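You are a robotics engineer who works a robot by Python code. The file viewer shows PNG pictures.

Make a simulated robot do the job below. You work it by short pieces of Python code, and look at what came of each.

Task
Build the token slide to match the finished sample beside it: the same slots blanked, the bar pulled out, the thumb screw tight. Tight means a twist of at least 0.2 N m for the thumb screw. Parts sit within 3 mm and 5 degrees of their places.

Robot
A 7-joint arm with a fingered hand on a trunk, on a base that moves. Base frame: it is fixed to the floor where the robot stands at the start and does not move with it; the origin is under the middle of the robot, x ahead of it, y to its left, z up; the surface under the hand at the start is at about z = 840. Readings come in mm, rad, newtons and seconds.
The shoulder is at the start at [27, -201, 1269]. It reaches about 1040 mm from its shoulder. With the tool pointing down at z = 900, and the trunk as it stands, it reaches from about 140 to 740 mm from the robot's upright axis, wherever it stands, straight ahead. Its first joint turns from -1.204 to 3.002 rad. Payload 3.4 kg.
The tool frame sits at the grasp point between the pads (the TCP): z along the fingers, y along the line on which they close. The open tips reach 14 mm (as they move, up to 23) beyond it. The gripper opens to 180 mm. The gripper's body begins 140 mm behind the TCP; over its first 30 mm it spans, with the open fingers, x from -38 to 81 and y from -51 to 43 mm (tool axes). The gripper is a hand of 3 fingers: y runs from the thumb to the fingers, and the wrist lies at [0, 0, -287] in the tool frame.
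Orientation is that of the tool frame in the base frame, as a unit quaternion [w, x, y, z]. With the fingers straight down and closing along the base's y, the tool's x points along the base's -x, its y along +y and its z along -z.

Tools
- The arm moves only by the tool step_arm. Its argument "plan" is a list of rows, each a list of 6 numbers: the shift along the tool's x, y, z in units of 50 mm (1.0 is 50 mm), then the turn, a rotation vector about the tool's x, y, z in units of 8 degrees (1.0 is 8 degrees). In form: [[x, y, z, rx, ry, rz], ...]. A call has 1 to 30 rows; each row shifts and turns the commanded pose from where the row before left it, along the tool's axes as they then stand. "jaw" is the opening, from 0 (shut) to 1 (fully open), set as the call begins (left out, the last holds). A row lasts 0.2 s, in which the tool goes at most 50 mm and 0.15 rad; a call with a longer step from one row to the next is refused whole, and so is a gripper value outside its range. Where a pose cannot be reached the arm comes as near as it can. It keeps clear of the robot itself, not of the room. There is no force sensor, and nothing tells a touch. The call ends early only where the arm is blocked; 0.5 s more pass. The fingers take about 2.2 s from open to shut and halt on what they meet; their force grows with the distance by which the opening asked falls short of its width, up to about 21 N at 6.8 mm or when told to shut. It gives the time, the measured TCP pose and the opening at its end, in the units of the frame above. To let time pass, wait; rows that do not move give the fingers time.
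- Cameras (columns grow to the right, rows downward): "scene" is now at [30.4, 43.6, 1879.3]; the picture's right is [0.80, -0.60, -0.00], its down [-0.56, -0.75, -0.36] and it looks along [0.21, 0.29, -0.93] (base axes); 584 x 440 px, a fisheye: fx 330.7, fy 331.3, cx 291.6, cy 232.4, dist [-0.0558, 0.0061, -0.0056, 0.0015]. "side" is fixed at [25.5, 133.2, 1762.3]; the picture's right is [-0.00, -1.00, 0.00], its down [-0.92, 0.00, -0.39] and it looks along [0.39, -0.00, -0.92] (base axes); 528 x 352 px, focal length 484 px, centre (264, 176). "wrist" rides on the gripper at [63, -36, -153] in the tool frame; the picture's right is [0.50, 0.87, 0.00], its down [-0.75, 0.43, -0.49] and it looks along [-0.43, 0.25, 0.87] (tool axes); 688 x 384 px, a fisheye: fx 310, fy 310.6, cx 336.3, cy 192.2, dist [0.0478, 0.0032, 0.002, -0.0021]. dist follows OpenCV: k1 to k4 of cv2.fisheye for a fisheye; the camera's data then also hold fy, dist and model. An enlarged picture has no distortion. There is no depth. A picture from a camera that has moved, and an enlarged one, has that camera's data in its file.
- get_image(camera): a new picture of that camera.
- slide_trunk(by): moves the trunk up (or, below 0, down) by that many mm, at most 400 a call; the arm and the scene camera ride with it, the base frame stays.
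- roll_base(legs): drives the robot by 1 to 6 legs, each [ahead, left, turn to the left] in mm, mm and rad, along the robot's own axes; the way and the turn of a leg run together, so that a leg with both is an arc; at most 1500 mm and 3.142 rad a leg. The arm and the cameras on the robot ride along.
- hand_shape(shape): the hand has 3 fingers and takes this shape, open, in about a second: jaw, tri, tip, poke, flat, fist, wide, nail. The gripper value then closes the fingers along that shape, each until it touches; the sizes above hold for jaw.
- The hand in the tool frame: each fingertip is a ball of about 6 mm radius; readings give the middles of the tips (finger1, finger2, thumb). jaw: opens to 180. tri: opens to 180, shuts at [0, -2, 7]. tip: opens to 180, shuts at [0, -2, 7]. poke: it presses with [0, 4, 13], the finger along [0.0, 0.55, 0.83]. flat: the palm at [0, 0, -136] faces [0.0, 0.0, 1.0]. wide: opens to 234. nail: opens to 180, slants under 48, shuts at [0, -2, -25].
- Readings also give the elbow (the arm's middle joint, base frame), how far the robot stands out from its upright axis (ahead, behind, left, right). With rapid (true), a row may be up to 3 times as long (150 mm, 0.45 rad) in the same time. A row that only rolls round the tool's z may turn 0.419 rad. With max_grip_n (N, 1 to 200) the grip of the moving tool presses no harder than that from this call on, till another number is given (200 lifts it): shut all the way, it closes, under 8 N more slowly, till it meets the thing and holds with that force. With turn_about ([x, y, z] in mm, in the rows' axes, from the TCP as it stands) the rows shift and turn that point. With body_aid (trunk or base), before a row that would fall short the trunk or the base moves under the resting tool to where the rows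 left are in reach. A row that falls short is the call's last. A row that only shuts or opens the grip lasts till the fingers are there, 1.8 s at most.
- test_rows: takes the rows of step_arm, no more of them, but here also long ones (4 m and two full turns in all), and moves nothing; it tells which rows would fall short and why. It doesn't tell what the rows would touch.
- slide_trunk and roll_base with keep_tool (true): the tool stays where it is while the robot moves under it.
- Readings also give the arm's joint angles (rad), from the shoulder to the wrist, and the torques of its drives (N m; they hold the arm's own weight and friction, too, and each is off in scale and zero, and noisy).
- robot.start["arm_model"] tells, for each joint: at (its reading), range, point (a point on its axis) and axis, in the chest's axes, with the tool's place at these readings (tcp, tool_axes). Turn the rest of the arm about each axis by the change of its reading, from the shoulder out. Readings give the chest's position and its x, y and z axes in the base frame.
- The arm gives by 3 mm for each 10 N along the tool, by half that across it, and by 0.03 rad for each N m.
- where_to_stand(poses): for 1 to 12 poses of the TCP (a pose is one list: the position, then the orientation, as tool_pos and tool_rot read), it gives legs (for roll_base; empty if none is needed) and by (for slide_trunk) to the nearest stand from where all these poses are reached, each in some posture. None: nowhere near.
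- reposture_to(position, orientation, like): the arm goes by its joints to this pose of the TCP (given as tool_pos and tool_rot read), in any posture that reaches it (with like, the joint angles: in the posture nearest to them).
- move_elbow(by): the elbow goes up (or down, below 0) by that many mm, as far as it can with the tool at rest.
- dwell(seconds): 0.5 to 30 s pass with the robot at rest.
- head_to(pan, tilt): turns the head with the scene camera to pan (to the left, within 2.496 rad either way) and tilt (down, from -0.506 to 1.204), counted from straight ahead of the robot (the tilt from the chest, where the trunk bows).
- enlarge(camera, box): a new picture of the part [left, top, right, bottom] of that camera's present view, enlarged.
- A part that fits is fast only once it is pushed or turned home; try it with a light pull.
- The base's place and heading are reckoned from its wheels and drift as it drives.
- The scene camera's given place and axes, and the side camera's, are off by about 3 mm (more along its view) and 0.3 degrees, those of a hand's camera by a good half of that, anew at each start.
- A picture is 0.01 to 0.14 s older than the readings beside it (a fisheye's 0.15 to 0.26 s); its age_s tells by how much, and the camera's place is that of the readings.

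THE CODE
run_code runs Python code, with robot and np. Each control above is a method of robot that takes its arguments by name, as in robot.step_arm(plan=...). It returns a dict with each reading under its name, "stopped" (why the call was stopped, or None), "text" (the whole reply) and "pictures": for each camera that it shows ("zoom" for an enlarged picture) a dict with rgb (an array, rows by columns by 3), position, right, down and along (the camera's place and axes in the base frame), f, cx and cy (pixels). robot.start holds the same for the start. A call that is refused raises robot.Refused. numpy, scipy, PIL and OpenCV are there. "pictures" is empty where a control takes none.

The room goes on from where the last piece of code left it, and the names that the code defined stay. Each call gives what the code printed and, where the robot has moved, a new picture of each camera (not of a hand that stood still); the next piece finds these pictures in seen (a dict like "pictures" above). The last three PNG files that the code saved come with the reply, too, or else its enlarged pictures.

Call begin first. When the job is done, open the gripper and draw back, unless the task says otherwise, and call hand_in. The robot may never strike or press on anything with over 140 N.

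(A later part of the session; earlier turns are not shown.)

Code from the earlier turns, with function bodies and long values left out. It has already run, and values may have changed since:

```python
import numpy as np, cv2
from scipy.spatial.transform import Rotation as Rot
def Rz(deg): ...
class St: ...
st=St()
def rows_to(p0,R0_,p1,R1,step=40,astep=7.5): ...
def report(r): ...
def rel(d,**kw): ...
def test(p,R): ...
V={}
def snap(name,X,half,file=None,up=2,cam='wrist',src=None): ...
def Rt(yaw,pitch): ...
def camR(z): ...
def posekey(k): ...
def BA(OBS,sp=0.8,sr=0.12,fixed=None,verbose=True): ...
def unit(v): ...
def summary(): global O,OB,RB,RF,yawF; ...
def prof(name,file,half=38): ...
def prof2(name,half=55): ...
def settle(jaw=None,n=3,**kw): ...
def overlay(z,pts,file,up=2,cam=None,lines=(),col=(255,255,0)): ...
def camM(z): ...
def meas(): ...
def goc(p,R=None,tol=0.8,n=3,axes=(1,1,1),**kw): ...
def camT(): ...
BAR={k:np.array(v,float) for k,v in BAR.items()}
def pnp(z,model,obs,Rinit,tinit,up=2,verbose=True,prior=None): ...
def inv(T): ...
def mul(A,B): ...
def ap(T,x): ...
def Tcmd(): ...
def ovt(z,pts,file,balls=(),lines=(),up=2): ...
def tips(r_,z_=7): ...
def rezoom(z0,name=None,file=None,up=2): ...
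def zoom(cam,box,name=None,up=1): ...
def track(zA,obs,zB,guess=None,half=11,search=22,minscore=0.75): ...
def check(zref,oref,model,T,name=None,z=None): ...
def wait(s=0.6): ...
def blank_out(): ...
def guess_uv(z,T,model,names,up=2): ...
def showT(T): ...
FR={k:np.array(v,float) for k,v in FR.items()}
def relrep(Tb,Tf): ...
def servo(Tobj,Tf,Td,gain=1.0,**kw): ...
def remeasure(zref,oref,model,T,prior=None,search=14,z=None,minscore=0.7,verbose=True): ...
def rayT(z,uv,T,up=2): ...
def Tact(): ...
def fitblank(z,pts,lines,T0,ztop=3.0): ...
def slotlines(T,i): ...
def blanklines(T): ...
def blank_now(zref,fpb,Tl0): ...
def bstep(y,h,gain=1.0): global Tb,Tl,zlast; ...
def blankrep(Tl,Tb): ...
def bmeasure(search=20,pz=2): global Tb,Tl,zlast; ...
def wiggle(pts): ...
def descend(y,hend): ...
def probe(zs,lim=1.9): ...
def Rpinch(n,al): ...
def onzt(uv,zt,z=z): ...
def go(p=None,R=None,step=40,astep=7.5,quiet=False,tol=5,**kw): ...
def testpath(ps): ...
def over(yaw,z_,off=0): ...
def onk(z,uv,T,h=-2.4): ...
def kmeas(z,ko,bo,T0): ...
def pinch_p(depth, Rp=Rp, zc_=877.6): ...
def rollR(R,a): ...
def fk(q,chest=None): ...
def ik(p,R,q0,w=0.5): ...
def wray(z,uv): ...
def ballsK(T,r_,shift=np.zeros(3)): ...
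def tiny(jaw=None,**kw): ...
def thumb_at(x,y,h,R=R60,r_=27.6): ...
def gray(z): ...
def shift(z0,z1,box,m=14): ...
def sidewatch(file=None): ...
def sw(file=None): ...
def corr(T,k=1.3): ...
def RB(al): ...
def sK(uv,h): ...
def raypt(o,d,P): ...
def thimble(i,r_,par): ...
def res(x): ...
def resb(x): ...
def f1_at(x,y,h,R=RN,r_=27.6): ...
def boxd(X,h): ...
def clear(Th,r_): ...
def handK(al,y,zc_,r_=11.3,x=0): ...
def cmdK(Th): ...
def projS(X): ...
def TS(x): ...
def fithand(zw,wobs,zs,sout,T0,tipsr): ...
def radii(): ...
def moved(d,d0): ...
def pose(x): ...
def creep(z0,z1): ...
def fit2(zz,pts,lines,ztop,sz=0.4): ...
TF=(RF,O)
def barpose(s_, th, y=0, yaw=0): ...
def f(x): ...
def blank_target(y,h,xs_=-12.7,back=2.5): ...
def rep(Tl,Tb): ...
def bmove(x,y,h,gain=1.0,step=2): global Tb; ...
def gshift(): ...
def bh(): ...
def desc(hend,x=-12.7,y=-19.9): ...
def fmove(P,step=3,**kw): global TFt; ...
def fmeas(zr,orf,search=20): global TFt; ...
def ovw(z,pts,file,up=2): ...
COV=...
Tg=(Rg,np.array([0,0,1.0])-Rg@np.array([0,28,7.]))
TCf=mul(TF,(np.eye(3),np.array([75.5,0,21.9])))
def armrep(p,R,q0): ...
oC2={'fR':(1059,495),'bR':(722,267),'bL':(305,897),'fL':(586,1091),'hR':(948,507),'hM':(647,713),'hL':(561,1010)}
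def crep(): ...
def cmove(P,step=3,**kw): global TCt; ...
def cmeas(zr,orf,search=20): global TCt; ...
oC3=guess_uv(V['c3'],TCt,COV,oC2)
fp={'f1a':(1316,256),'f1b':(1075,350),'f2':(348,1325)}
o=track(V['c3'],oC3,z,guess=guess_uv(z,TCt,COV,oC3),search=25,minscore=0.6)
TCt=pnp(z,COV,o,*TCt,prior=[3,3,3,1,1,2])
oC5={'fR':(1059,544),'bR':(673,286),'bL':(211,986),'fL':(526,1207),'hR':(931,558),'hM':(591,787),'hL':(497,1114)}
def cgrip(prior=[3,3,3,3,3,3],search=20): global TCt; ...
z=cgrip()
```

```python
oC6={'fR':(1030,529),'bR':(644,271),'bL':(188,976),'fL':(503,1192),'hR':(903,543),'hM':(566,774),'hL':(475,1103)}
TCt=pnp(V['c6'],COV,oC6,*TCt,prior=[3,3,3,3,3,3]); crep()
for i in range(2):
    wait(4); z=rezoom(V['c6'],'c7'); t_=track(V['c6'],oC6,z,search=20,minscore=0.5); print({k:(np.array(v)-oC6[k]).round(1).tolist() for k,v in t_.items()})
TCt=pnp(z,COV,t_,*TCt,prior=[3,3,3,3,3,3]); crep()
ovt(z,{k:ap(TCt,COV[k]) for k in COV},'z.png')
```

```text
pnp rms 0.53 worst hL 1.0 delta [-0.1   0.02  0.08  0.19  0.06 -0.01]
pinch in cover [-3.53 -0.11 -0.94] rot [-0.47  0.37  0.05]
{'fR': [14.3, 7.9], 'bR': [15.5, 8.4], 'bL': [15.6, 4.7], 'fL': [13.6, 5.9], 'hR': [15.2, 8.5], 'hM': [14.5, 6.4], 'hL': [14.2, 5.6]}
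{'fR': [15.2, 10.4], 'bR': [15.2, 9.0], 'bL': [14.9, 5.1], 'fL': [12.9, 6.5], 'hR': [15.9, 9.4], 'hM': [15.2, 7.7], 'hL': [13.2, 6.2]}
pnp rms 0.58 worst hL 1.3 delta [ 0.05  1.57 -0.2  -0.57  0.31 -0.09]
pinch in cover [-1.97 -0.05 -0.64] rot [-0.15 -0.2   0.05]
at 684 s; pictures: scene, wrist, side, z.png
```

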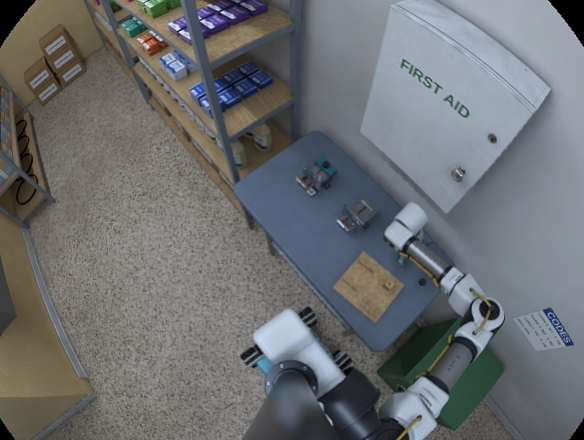

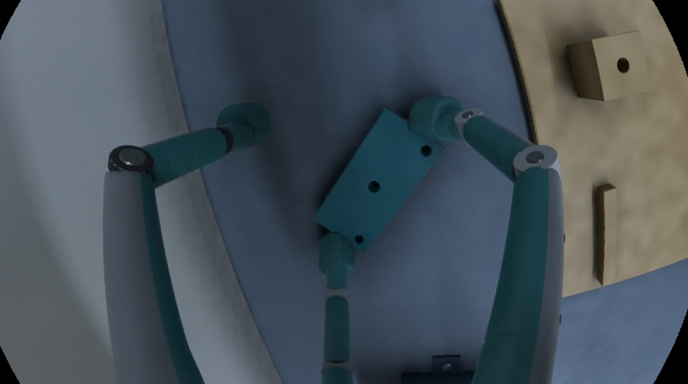

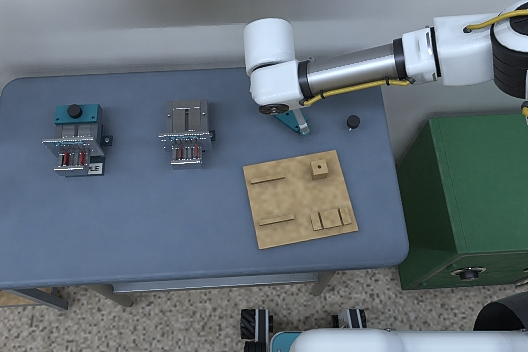

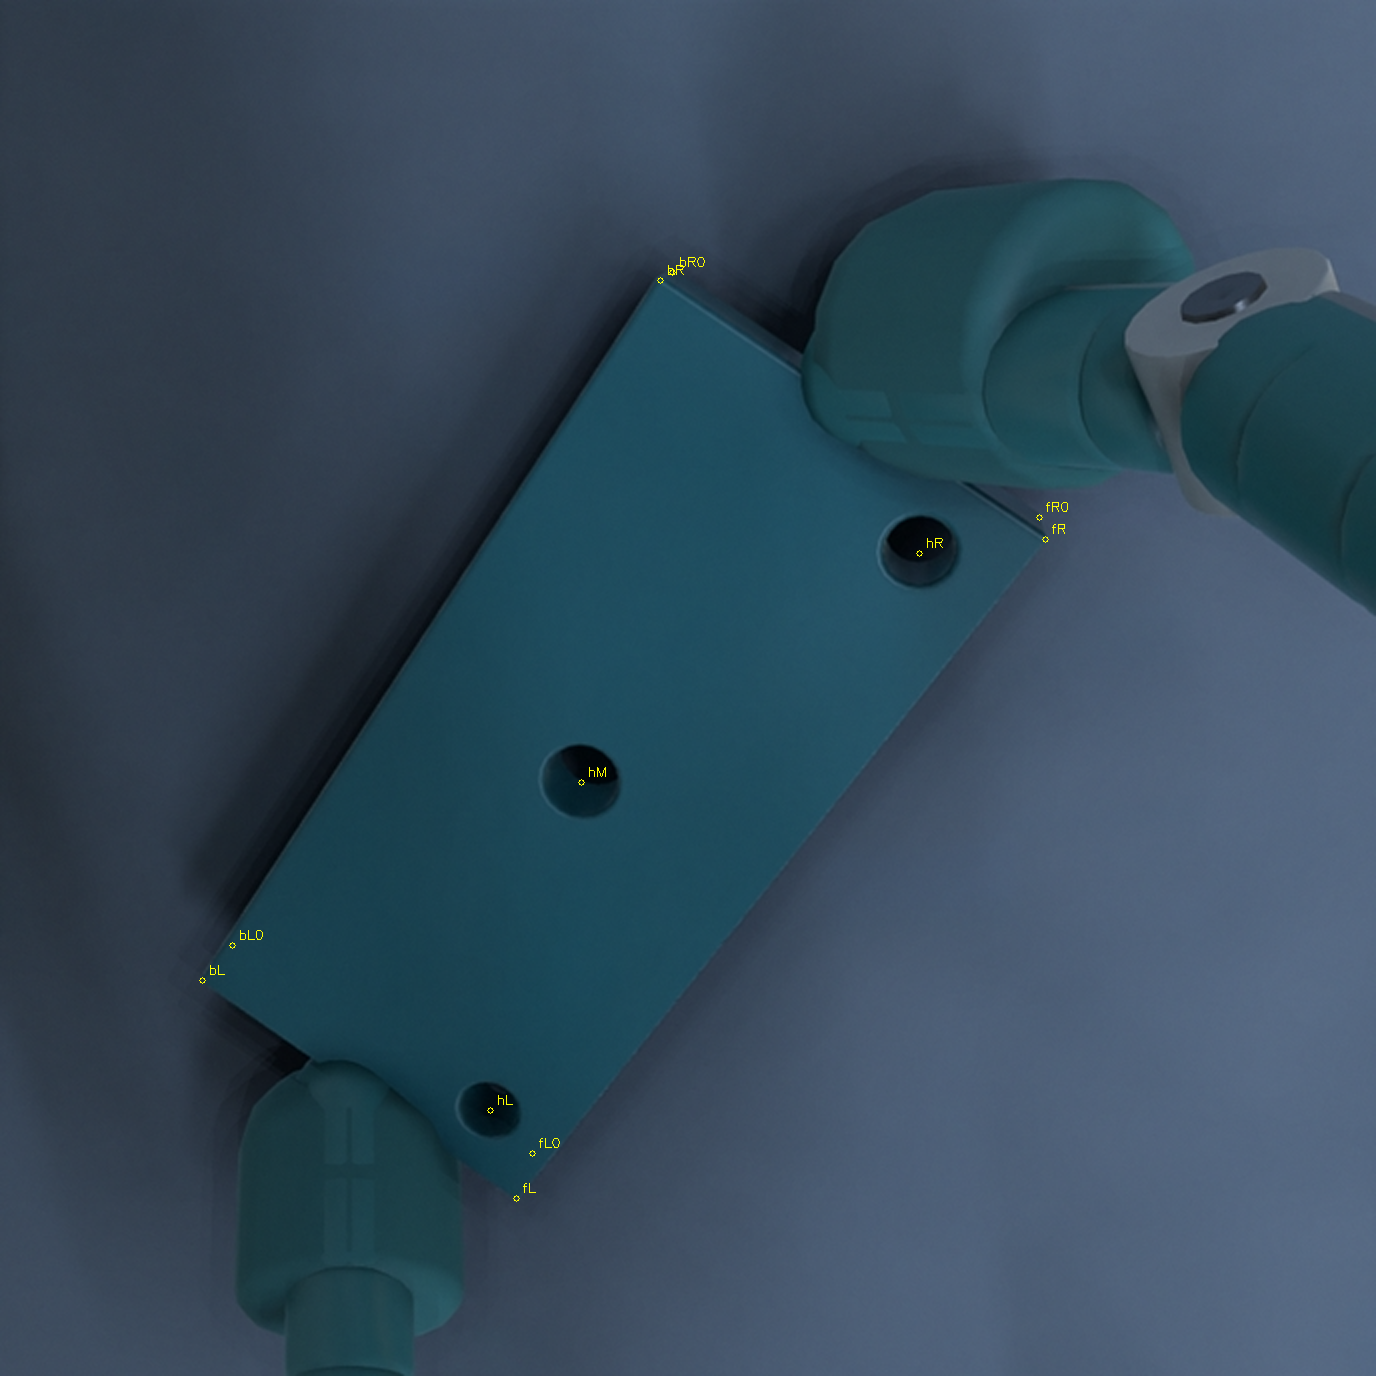

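```python
oC7=t_
def cwatch():
    z_=rezoom(V['c7']); t2=track(V['c7'],oC7,z_,search=22,minscore=0.5); print({k:(np.array(v)-oC7[k]).round(1).tolist() for k,v in t2.items() if k in('hR','hM','hL','bR','fR')},st.last['gripper_width']); return z_,t2
go(st.p+[-3,0,14],step=3); z,t2=cwatch()
for i in range(3): wait(2); z,t2=cwatch()
TCt=pnp(z,COV,t2,*TCt,prior=[3,3,3,3,3,3]); crep()
ovt(z,{k:ap(TCt,COV[k]) for k in COV},'z.png')
```

```text
t 685.3 cmd [572.3   69.12 885.69] meas-cmd [-2.6  -0.62 -2.29] rot err deg [ 0.13 -0.04 -0.39] w 87.0 stop None
{'fR': [-1.0, -0.4], 'bR': [-0.3, 0.3], 'hR': [6.4, 30.2], 'hM': [-18.0, 31.8], 'hL': [-0.8, 2.0]} 87.0
{'fR': [-1.4, -0.1], 'bR': [-0.5, -0.2], 'hR': [9.2, 31.3], 'hM': [-17.8, 31.8], 'hL': [-0.9, 2.0]} 87.0
{'fR': [-1.1, -0.3], 'bR': [-0.5, -0.2], 'hR': [6.6, 30.6], 'hM': [-17.6, 31.7], 'hL': [-0.8, 1.9]} 87.0
{'fR': [-1.0, -0.4], 'bR': [-0.4, -0.8], 'hR': [6.8, 30.4], 'hM': [-17.5, 31.4], 'hL': [-3.0, 0.2]} 87.0
pnp rms 12.87 worst fL 28.6 delta [ 0.44 -1.21 -4.04 -3.05  1.24 -0.46]
pinch in cover [-1.6   0.49 -4.76] rot [ 1.17 -3.24  0.01]
at 691 s; pictures: scene, wrist, side, z.png
```

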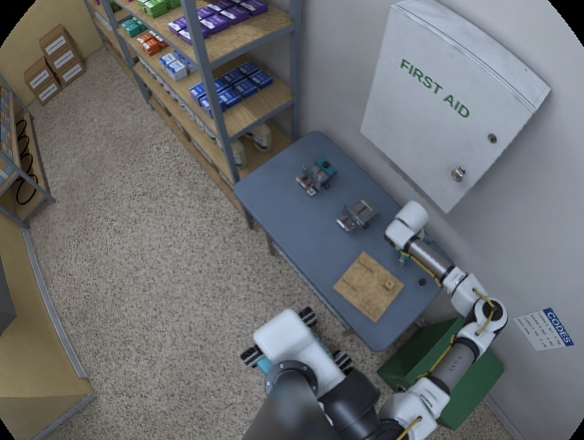

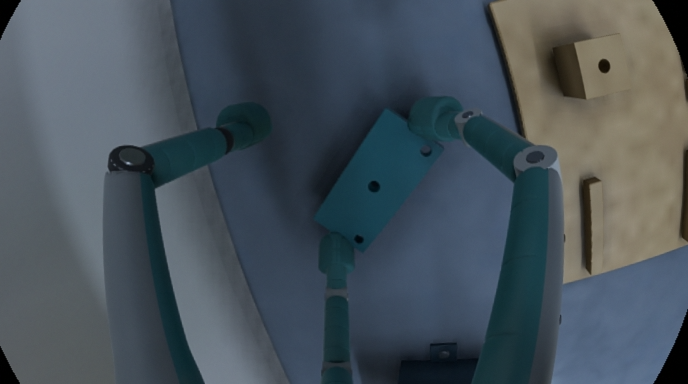

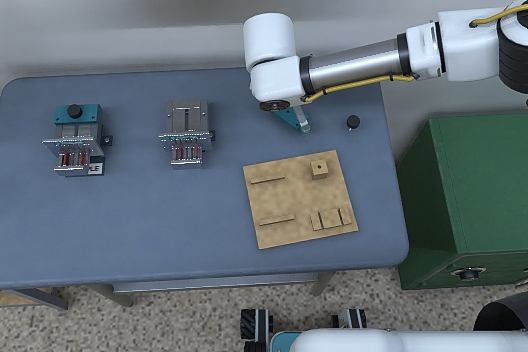

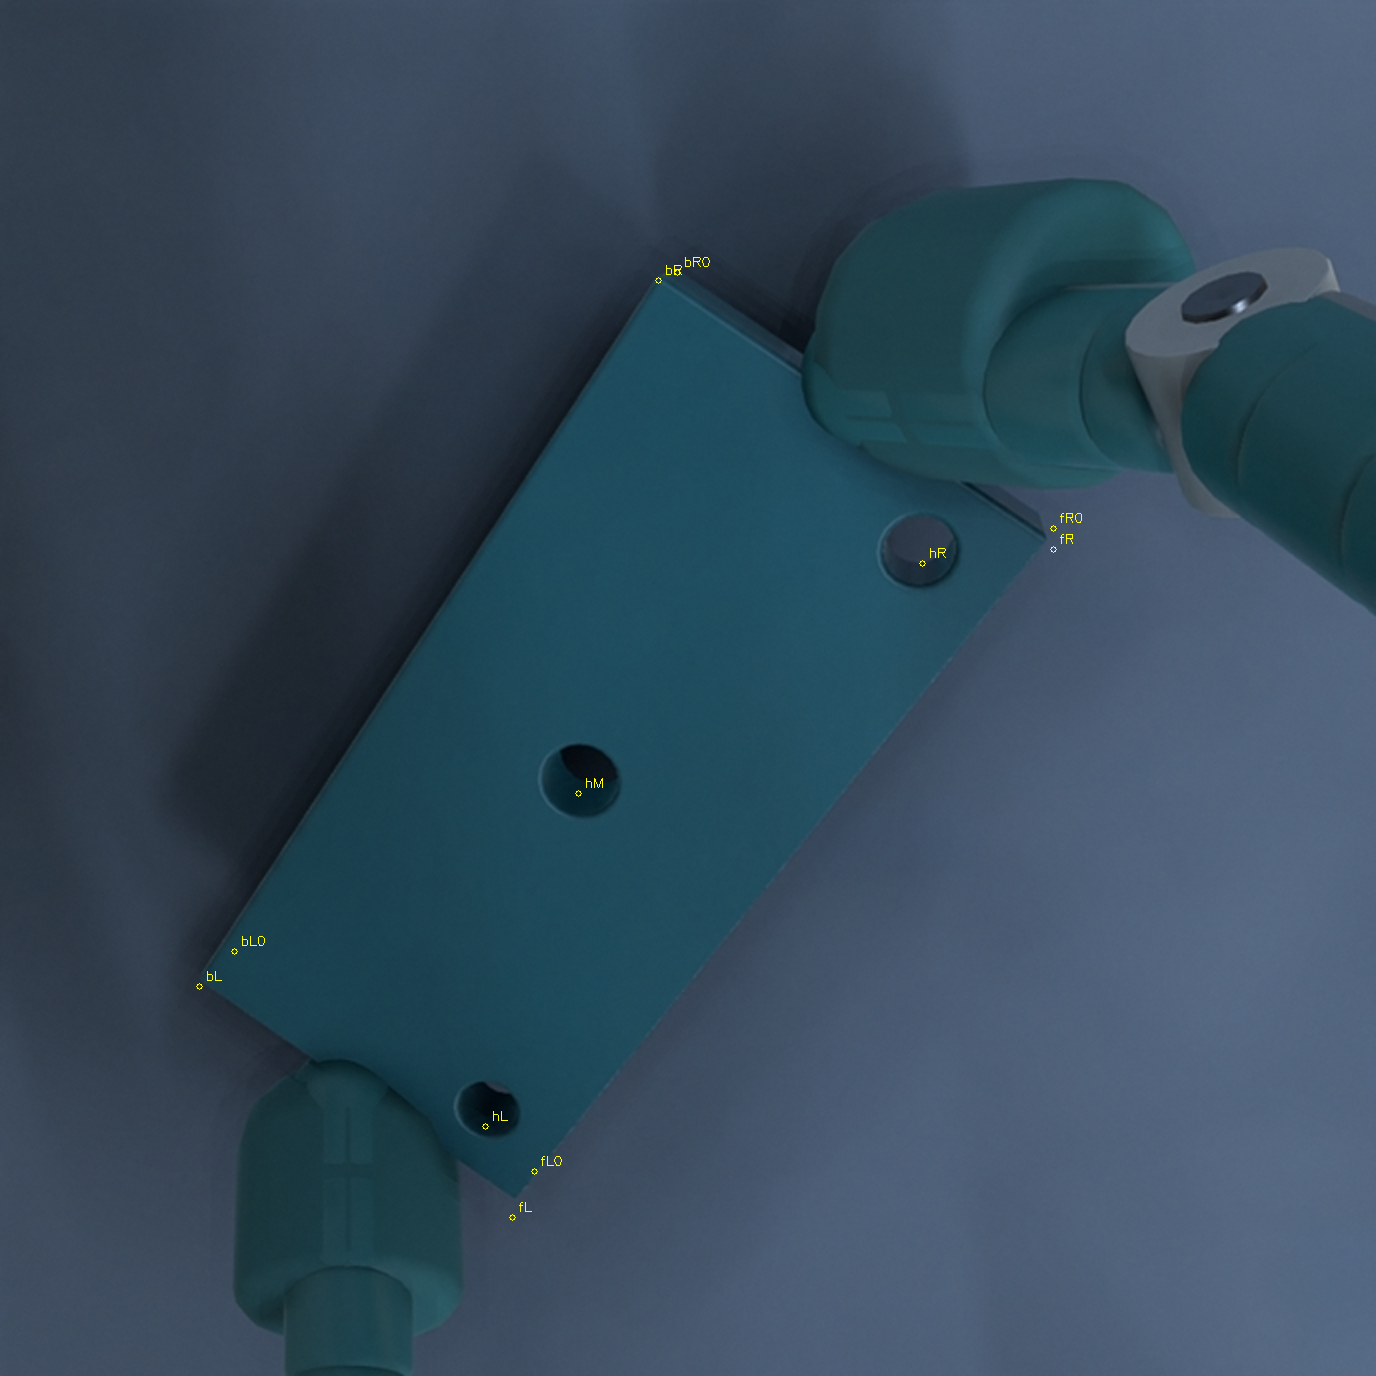

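```python
V['c8']=z; oC8={'hR':(918,551),'hM':(580,780),'hL':(487,1109),'fR':(1046,539),'bR':(660,280),'bL':(202,980),'fL':(516,1198)}
TCt=pnp(z,COV,oC8,*inv(Tg),prior=[3,3,3,3,3,3]); crep()
Rpl,ppl=mul(TCf,inv(TCt)); print(ppl)
print(testpath([([545,75,968],st.R),([548,200,970],Rpl),(ppl+[0,0,36],Rpl),(ppl,Rpl)]))
go([545,75,968],step=8,tol=7); go([548,200,970],Rpl,step=8,astep=2.5,tol=7); print(st.last['joint angles']); 
z=rezoom(V['c8'],None,'z.png',1)
```

```text
pnp rms 0.94 worst hL 1.8 delta [-0.03 -2.41 -0.84 -0.25 -0.26  0.21]
pinch in cover [-2.03 -0.03 -0.53] rot [-0.31 -0.25  0.12]
[555.88 291.74 931.9 ]
every row is in reach
fingertips at the last pose, as now bent (base frame): [[536.0, 243.0, 915.0], [530.0, 333.0, 914.0], [603.0, 293.0, 939.0]]
t 694.0 cmd [545.  75. 968.] meas-cmd [-1.  -1.2 -2.7] rot err deg [ 0.03 -0.08 -0.4 ] w 87.0 stop None
t 698.1 cmd [548. 200. 970.] meas-cmd [-1.3  0.2 -1.4] rot err deg [ 0.16  0.27 -0.3 ] w 87.0 stop None
[1.529, -0.04, -1.908, 1.637, 1.171, -1.283, -1.403]
at 698 s; pictures: scene, wrist, side, z.png
```

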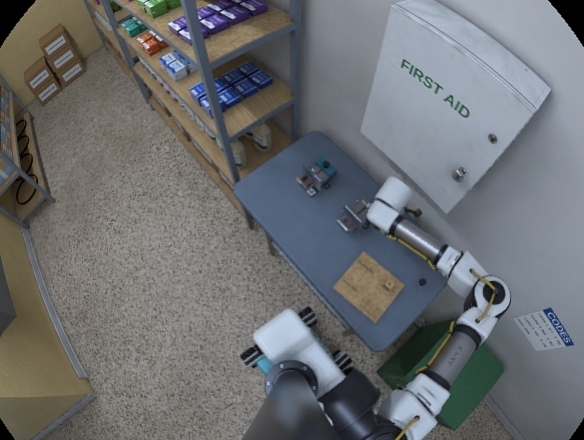

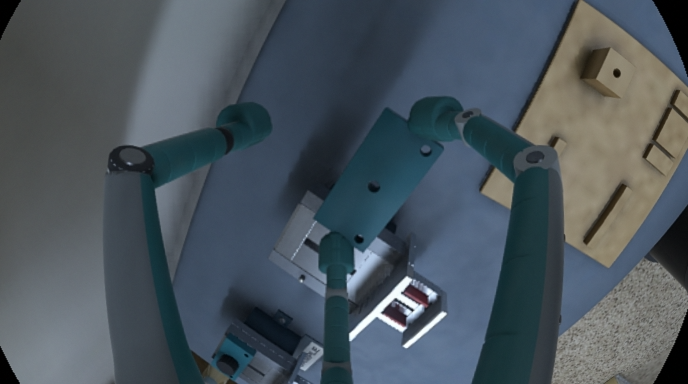

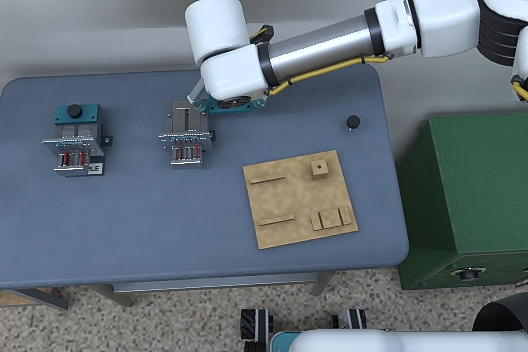

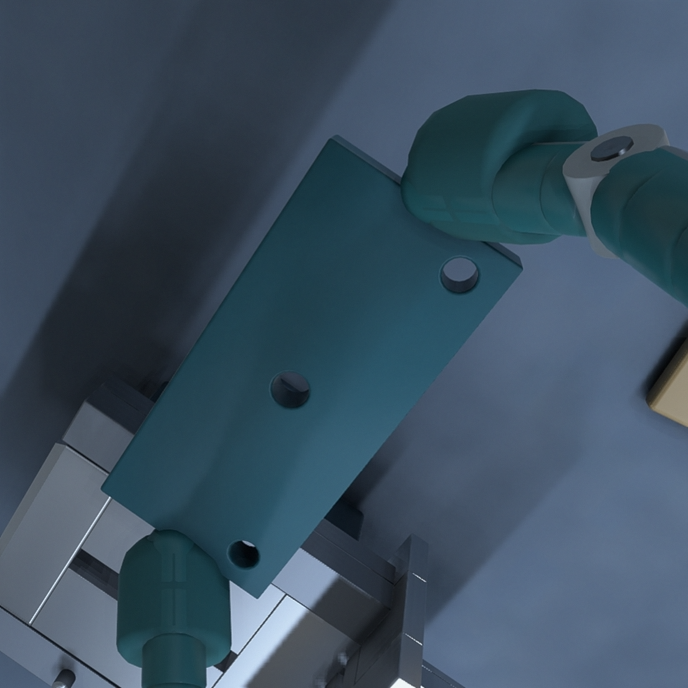

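```python
bias=np.array([-1.5,-0.5,-1.7])
go(ppl+RF@[14,0,36]-bias,Rpl,step=8,tol=7); print(st.last['joint angles'])
go(ppl+RF@[14,0,22]-bias,Rpl,step=4,tol=7); wait(0.8)
z=snap('d1',ap(TF,[60,0,25]),125,'z.png',2); print(z['box'])
zz=rezoom(V['c8'],'d1c','z2.png',2)
```

```text
t 701.8 cmd [571.36 293.12 969.6 ] meas-cmd [-2.36 -3.52 -1.1 ] rot err deg [ 0.16  0.27 -0.3 ] w 87.0 stop None
[1.485, -0.3, -1.885, 1.246, 1.25, -1.267, -1.543]
t 703.0 cmd [571.36 293.12 955.6 ] meas-cmd [-2.76 -1.92 -2.  ] rot err deg [ 0.16  0.27 -0.3 ] w 87.0 stop None
[287, 77, 537, 327]
at 704 s; pictures: scene, wrist, side, z.png, z2.png
```

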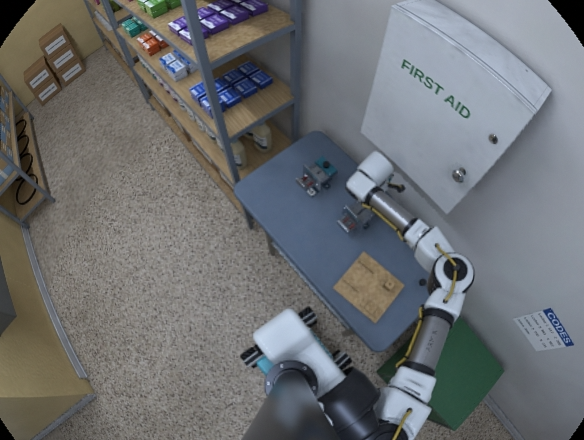

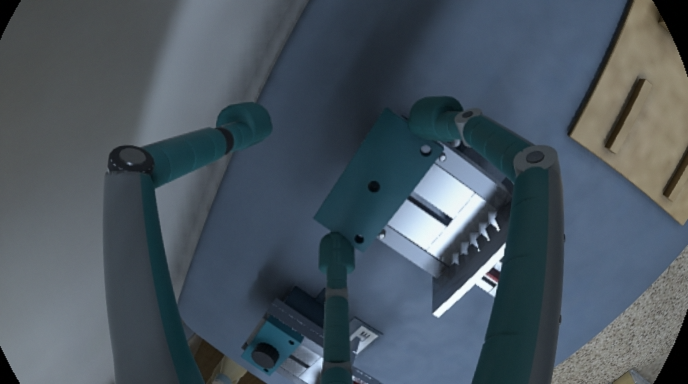

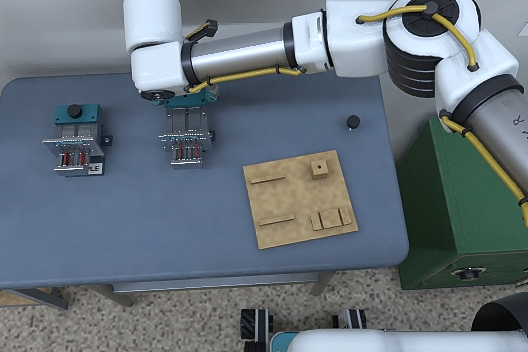

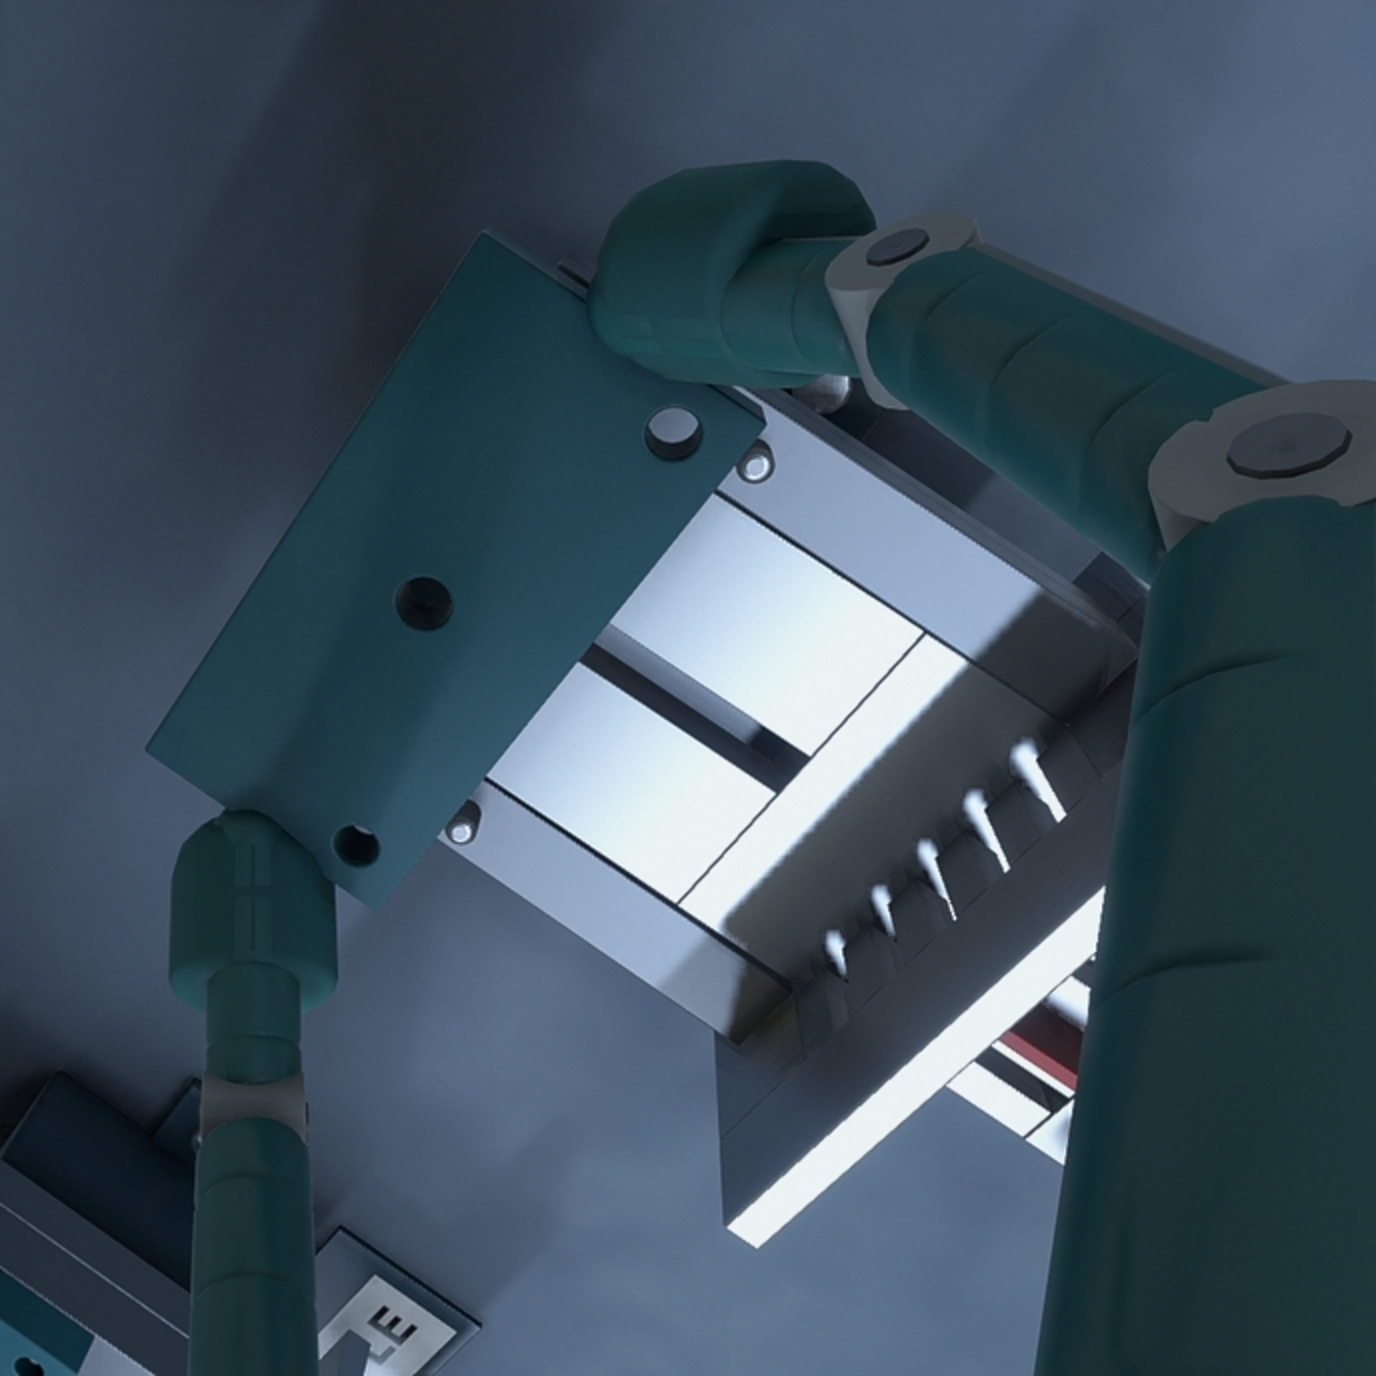

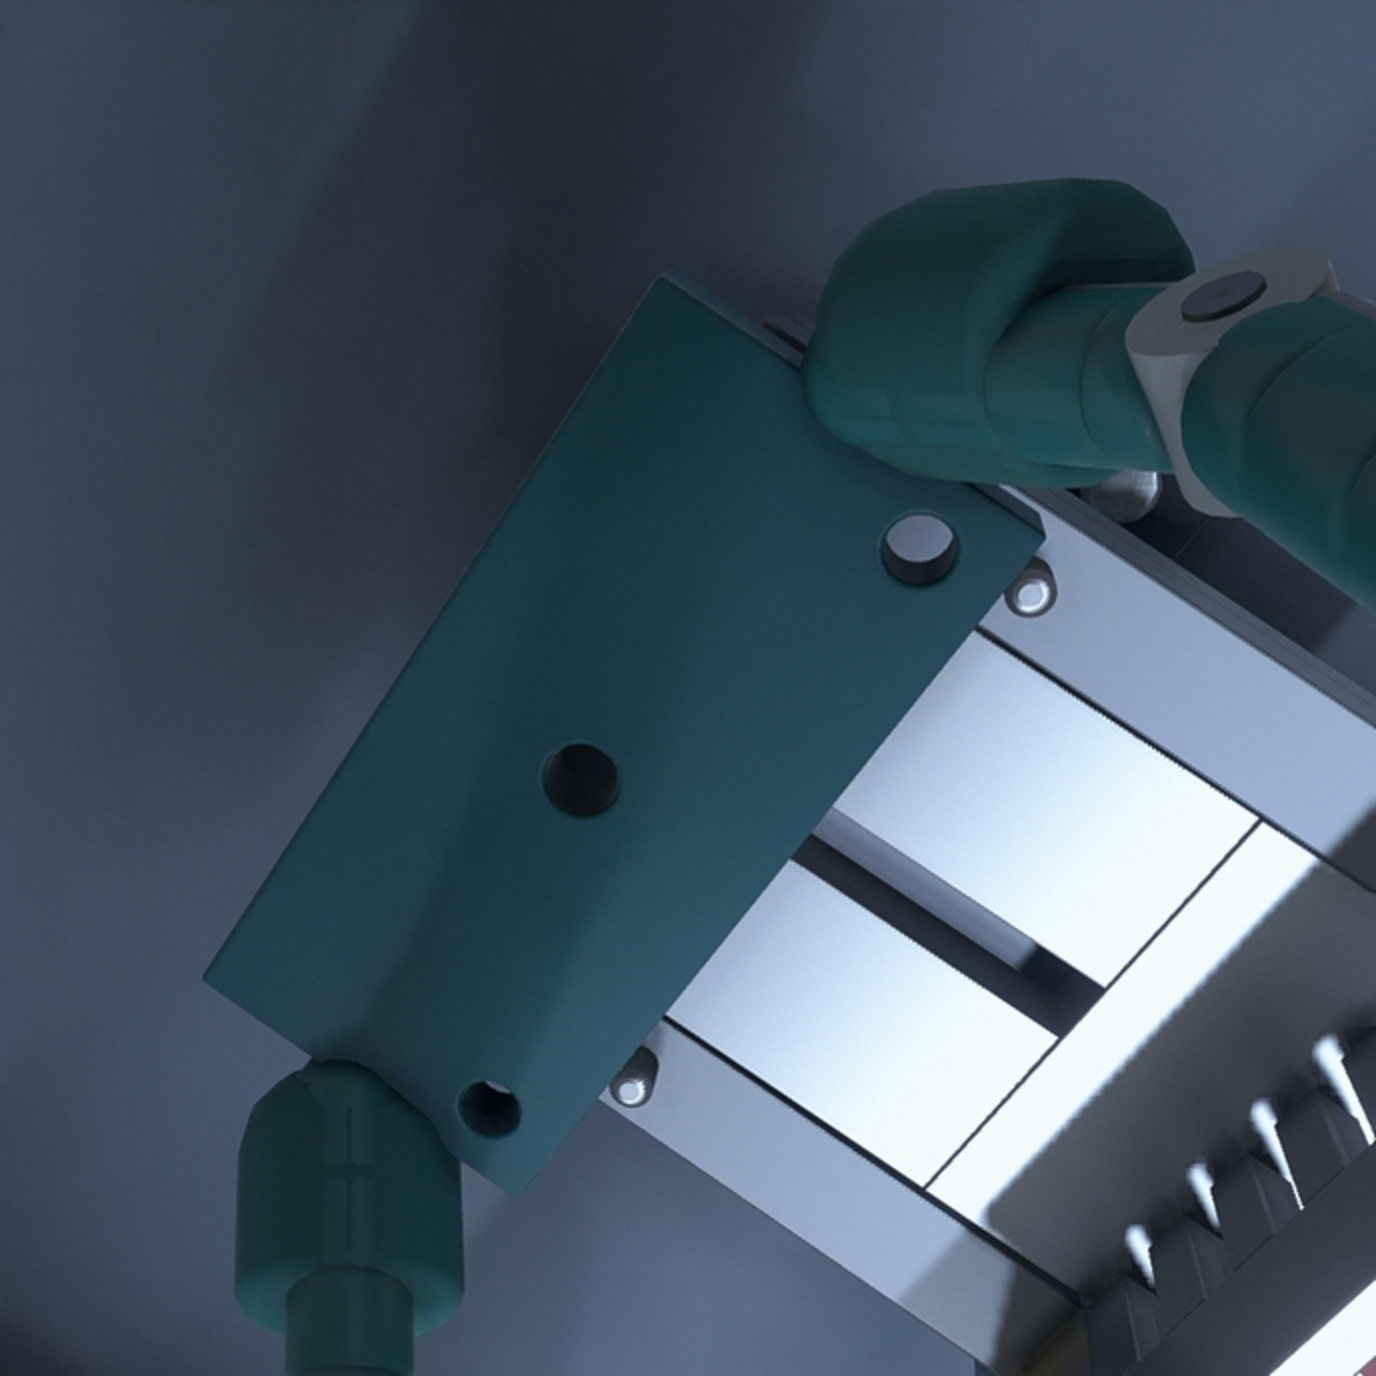

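```python
FB=dict(FR); Tbb=barpose(-9.8,0,-0.2,0.3)
for k in BAR: FB[k]=ap(Tbb,BAR[k])
oD={'pinR':(756,466),'pinL':(460,832),'ptbL':(724,1226),'ptfL':(757,1248),'s2L':(926,632),'s2R':(677,904),'g2L':(812,757),'g2R':(776,793),'s3R':(946,1085),'s4R':(1026,1138)}
Ta=Tact(); TFt=pnp(V['d1'],FB,oD,*mul(inv(Ta),TF),prior=[5,5,5,.3,.3,1])
oCd={'hR':(919,550),'hM':(581,780),'hL':(488,1109),'fR':(1046,539),'bR':(661,279),'bL':(203,979),'fL':(517,1199)}
TCt=pnp(V['d1c'],COV,oCd,*TCt,prior=[3,3,3,3,3,3]); crep()
def drep():
    T=mul(inv(TFt),TCt); a=ap(T,COV['hR']+[0,0,-9.6])-FR['pinR']; b=ap(T,COV['hL']+[0,0,-9.6])-FR['pinL']
    print('hole bottom - pin top R',a.round(2),'L',b.round(2),'rot',Rot.from_matrix(T[0]).as_rotvec(degrees=True).round(2)); return (a+b)/2
drep()
oDc={'pinR':(1030,595),'pinL':(629,1091),'s2L':(1260,822),'s2R':(923,1188),'g2L':(1106,988),'g2R':(1058,1038)}
print({k:(np.array(guess_uv(V['d1c'],TFt,FB,oDc)[k])-oDc[k]).round(1).tolist() for k in oDc})
print({k:onk(V['d1c'],oDc[k],TFt,FB[k][2]).round(2).tolist() for k in oDc})
```

```text
pnp rms 15.61 worst s3R 58.2 delta [-0.66 -0.43 -1.24 -0.14  0.41 -0.45]
pnp rms 0.93 worst hR 2.0 delta [ 0.07  0.04  0.   -0.52 -0.08 -0.01]
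pinch in cover [-1.99  0.04 -0.51] rot [-0.38 -0.77  0.08]
hole bottom - pin top R [13.88 -1.14 13.48] L [14.21 -1.14 14.21] rot [ 0.6   0.38 -0.27]
{'pinR': [1.8, -2.6], 'pinL': [2.0, -1.0], 's2L': [1.9, -2.2], 's2R': [0.9, -0.1], 'g2L': [-0.9, 0.5], 'g2R': [1.4, 0.3]}
{'pinR': [63.08, -34.8, 19.2], 'pinL': [63.2, 35.35, 19.2], 's2L': [29.08, -27.56, 12.0], 's2R': [28.87, 27.93, 12.0], 'g2L': [29.08, -3.88, 12.0], 'g2R': [29.21, 3.84, 12.0]}
at 704 s; pictures: none, as the robot has not moved
```

```python
oD.pop('s3R'); TFt=pnp(V['d1'],FB,oD,*mul(inv(Ta),TF),prior=[5,5,5,.3,.3,1]); drep()
TFt=pnp(V['d1c'],FB,oDc,*TFt,prior=[2,2,1,.1,.1,.5]); e=drep()
print({k:onk(V['d1c'],oDc[k],TFt,FB[k][2]).round(2).tolist() for k in oDc})
def dmove(P,step=3,R=None):
    """bring the mean (hole bottom - pin top) offset to P"""
    global TFt
    T=mul(inv(TFt),TCt); e_=(ap(T,COV['hR']+[0,0,-9.6])+ap(T,COV['hL']+[0,0,-9.6]))/2-(FR['pinR']+FR['pinL'])/2
    T0=(st.R.copy(),st.p.copy()); dt=TFt[0]@(np.array(P,float)-e_)
    go(st.p+st.R@dt,R,step=step,quiet=True,tol=7); TFt=mul(inv((st.R,st.p)),mul(T0,TFt))
dmove([11,0,4.5],3); wait(0.8); z=rezoom(V['d1c'],'d2c')
ovt(z,{**{k:ap(TFt,FB[k]) for k in oDc},**{k:ap(TCt,COV[k]) for k in oCd}},'z.png')
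```

```text
pnp rms 1.24 worst ptfL 3.5 delta [-0.72 -0.41 -1.13  0.02  0.5  -0.45]
hole bottom - pin top R [13.93 -1.17 13.37] L [14.22 -1.17 14.21] rot [ 0.68  0.54 -0.24]
pnp rms 0.97 worst g2L 2.3 delta [-0.19  0.06  0.08  0.    0.01 -0.06]
hole bottom - pin top R [13.92 -1.4  13.45] L [14.28 -1.41 14.32] rot [ 0.72  0.55 -0.29]
{'pinR': [63.08, -35.03, 19.2], 'pinL': [63.21, 35.2, 19.2], 's2L': [29.02, -27.73, 12.0], 's2R': [28.8, 27.83, 12.0], 'g2L': [29.02, -4.03, 12.0], 'g2R': [29.15, 3.71, 12.0]}
at 706 s; pictures: scene, wrist, side, z.png
```

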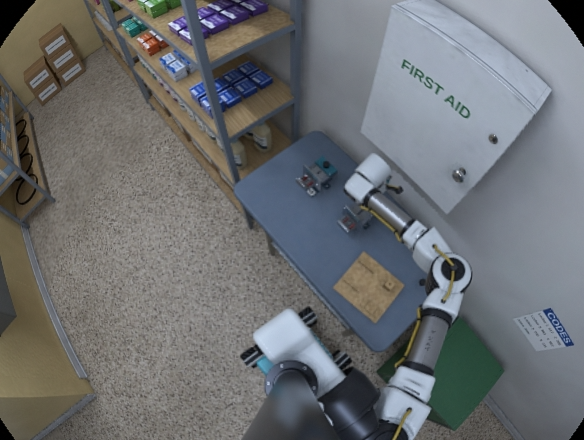

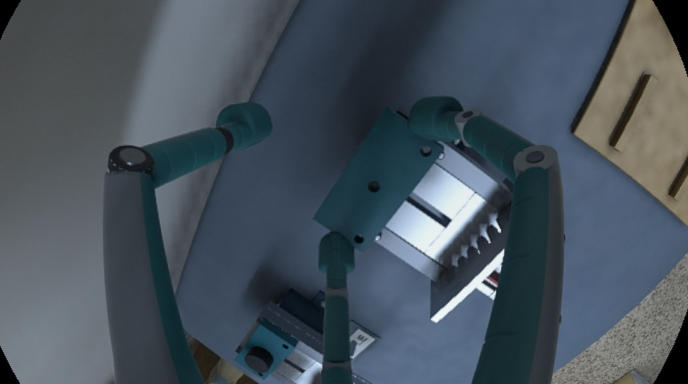

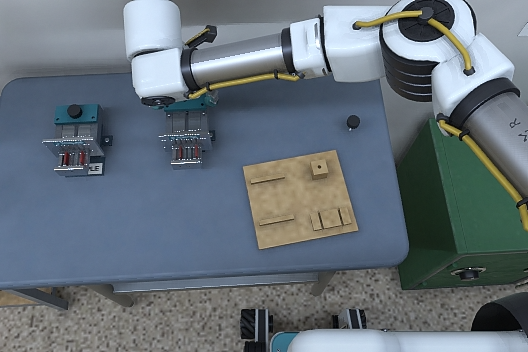

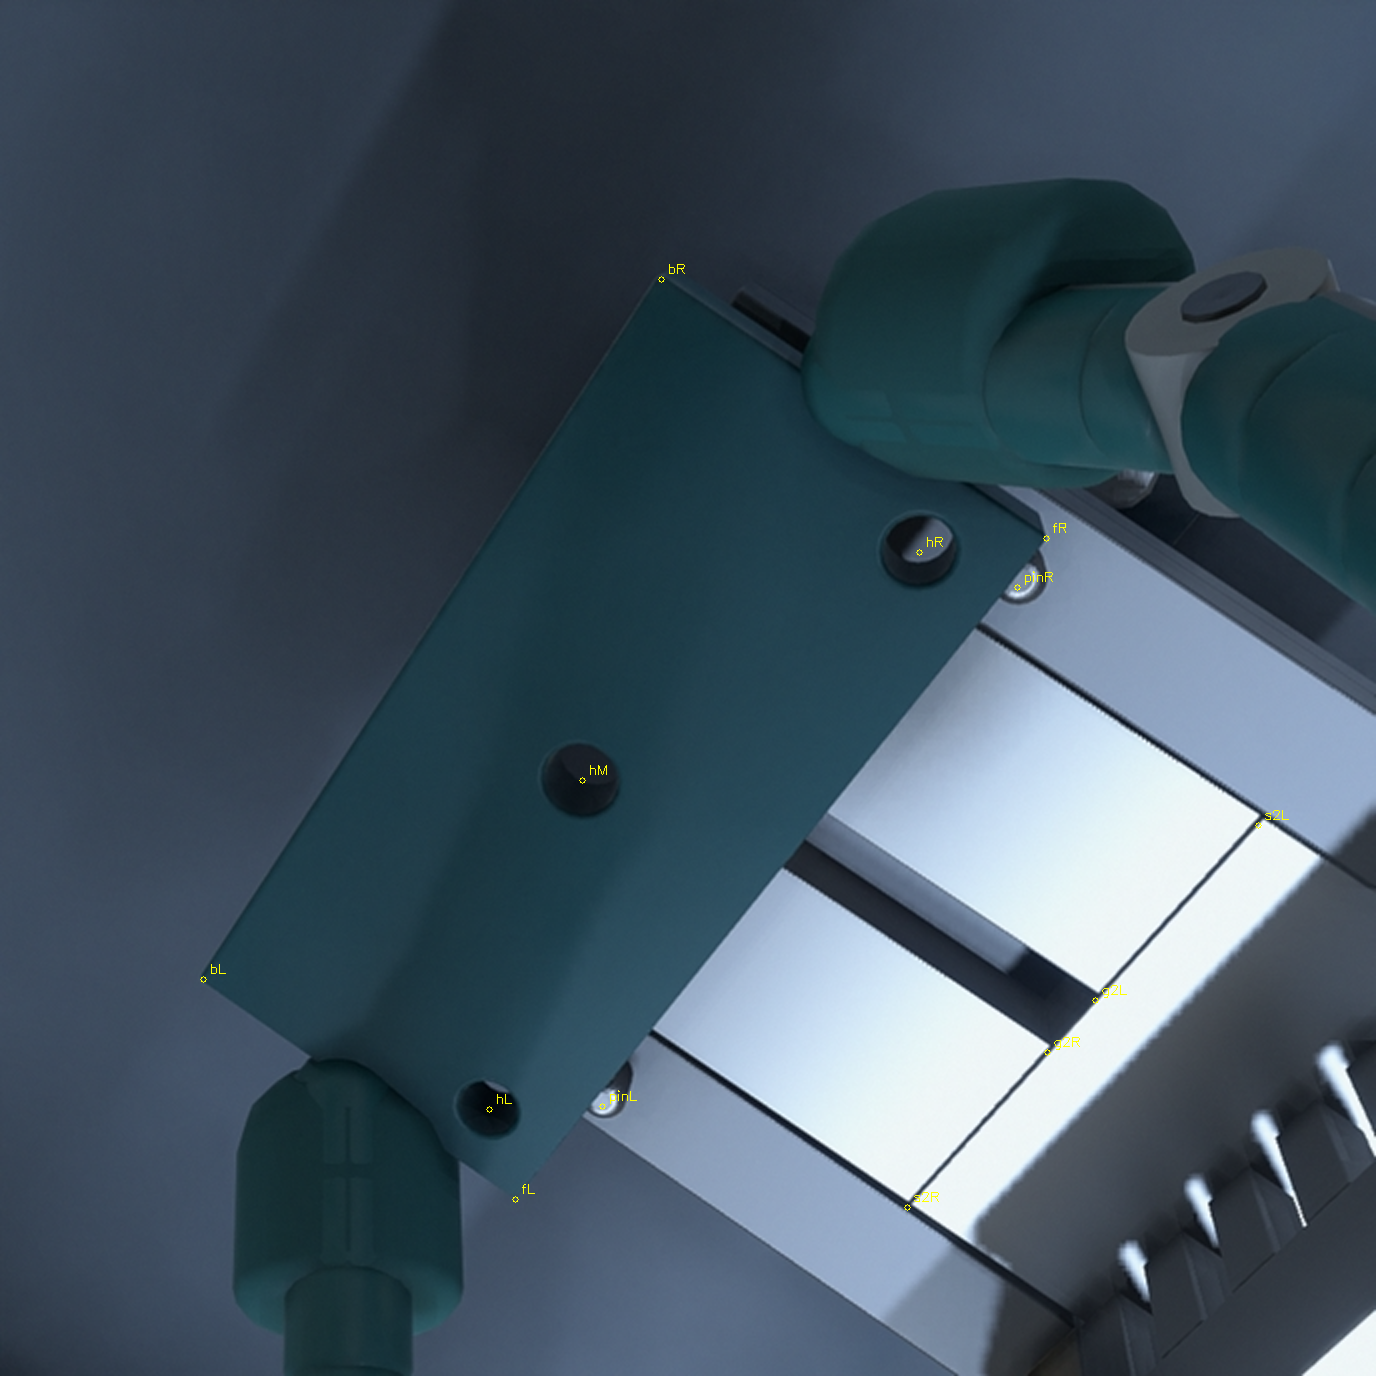

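```python
oD2={'pinR':(1017,579),'pinL':(602,1100),'s2L':(1262,817),'s2R':(909,1204),'g2L':(1101,994),'g2R':(1051,1046)}
TFt=pnp(V['d2c'],FB,oD2,*TFt,prior=[2,2,1,.1,.1,.5]); drep()
for k in ['s2L','s2R','g2L','g2R']: FB[k]=onk(V['d2c'],oD2[k],TFt,12.0)
oD3={k:oD2[k] for k in ['s2L','s2R','g2L','g2R']}
def dmeas(name=None):
    global TFt
    wait(0.7); TFt,z_,o_=remeasure(V['d2c'],oD3,FB,TFt,prior=[2,2,0.7,.05,.05,.2],search=20)
    if name: V[name]=z_
    return drep(),z_
dmove([0,0,3.0],3,R=Rz(0.25)@st.R); e,z=dmeas('d3c')
ovt(z,{**{k:ap(TFt,FB[k]) for k in oDc},**{k:ap(TCt,COV[k]) for k in oCd}},'z.png')
zz=snap('d3h',ap(Tact(),ap(TCt,COV['hR'])),30,'z2.png',2)
```

```text
pnp rms 1.22 worst g2L 3.1 delta [ 0.91 -0.64 -0.54 -0.02  0.01 -0.17]
hole bottom - pin top R [10.29  0.81  3.33] L [10.85  0.81  4.28] rot [ 0.78  0.52 -0.46]
  tracked 4 kept 4 of 4 pnp rms 0.51 worst s2R 1.2 delta [-1.4   0.12 -0.44  0.    0.    0.11]
hole bottom - pin top R [ 0.19 -1.47  2.15] L [ 0.32 -1.48  3.06] rot [ 0.74  0.52 -0.1 ]
at 708 s; pictures: scene, wrist, side, z.png, z2.png
```

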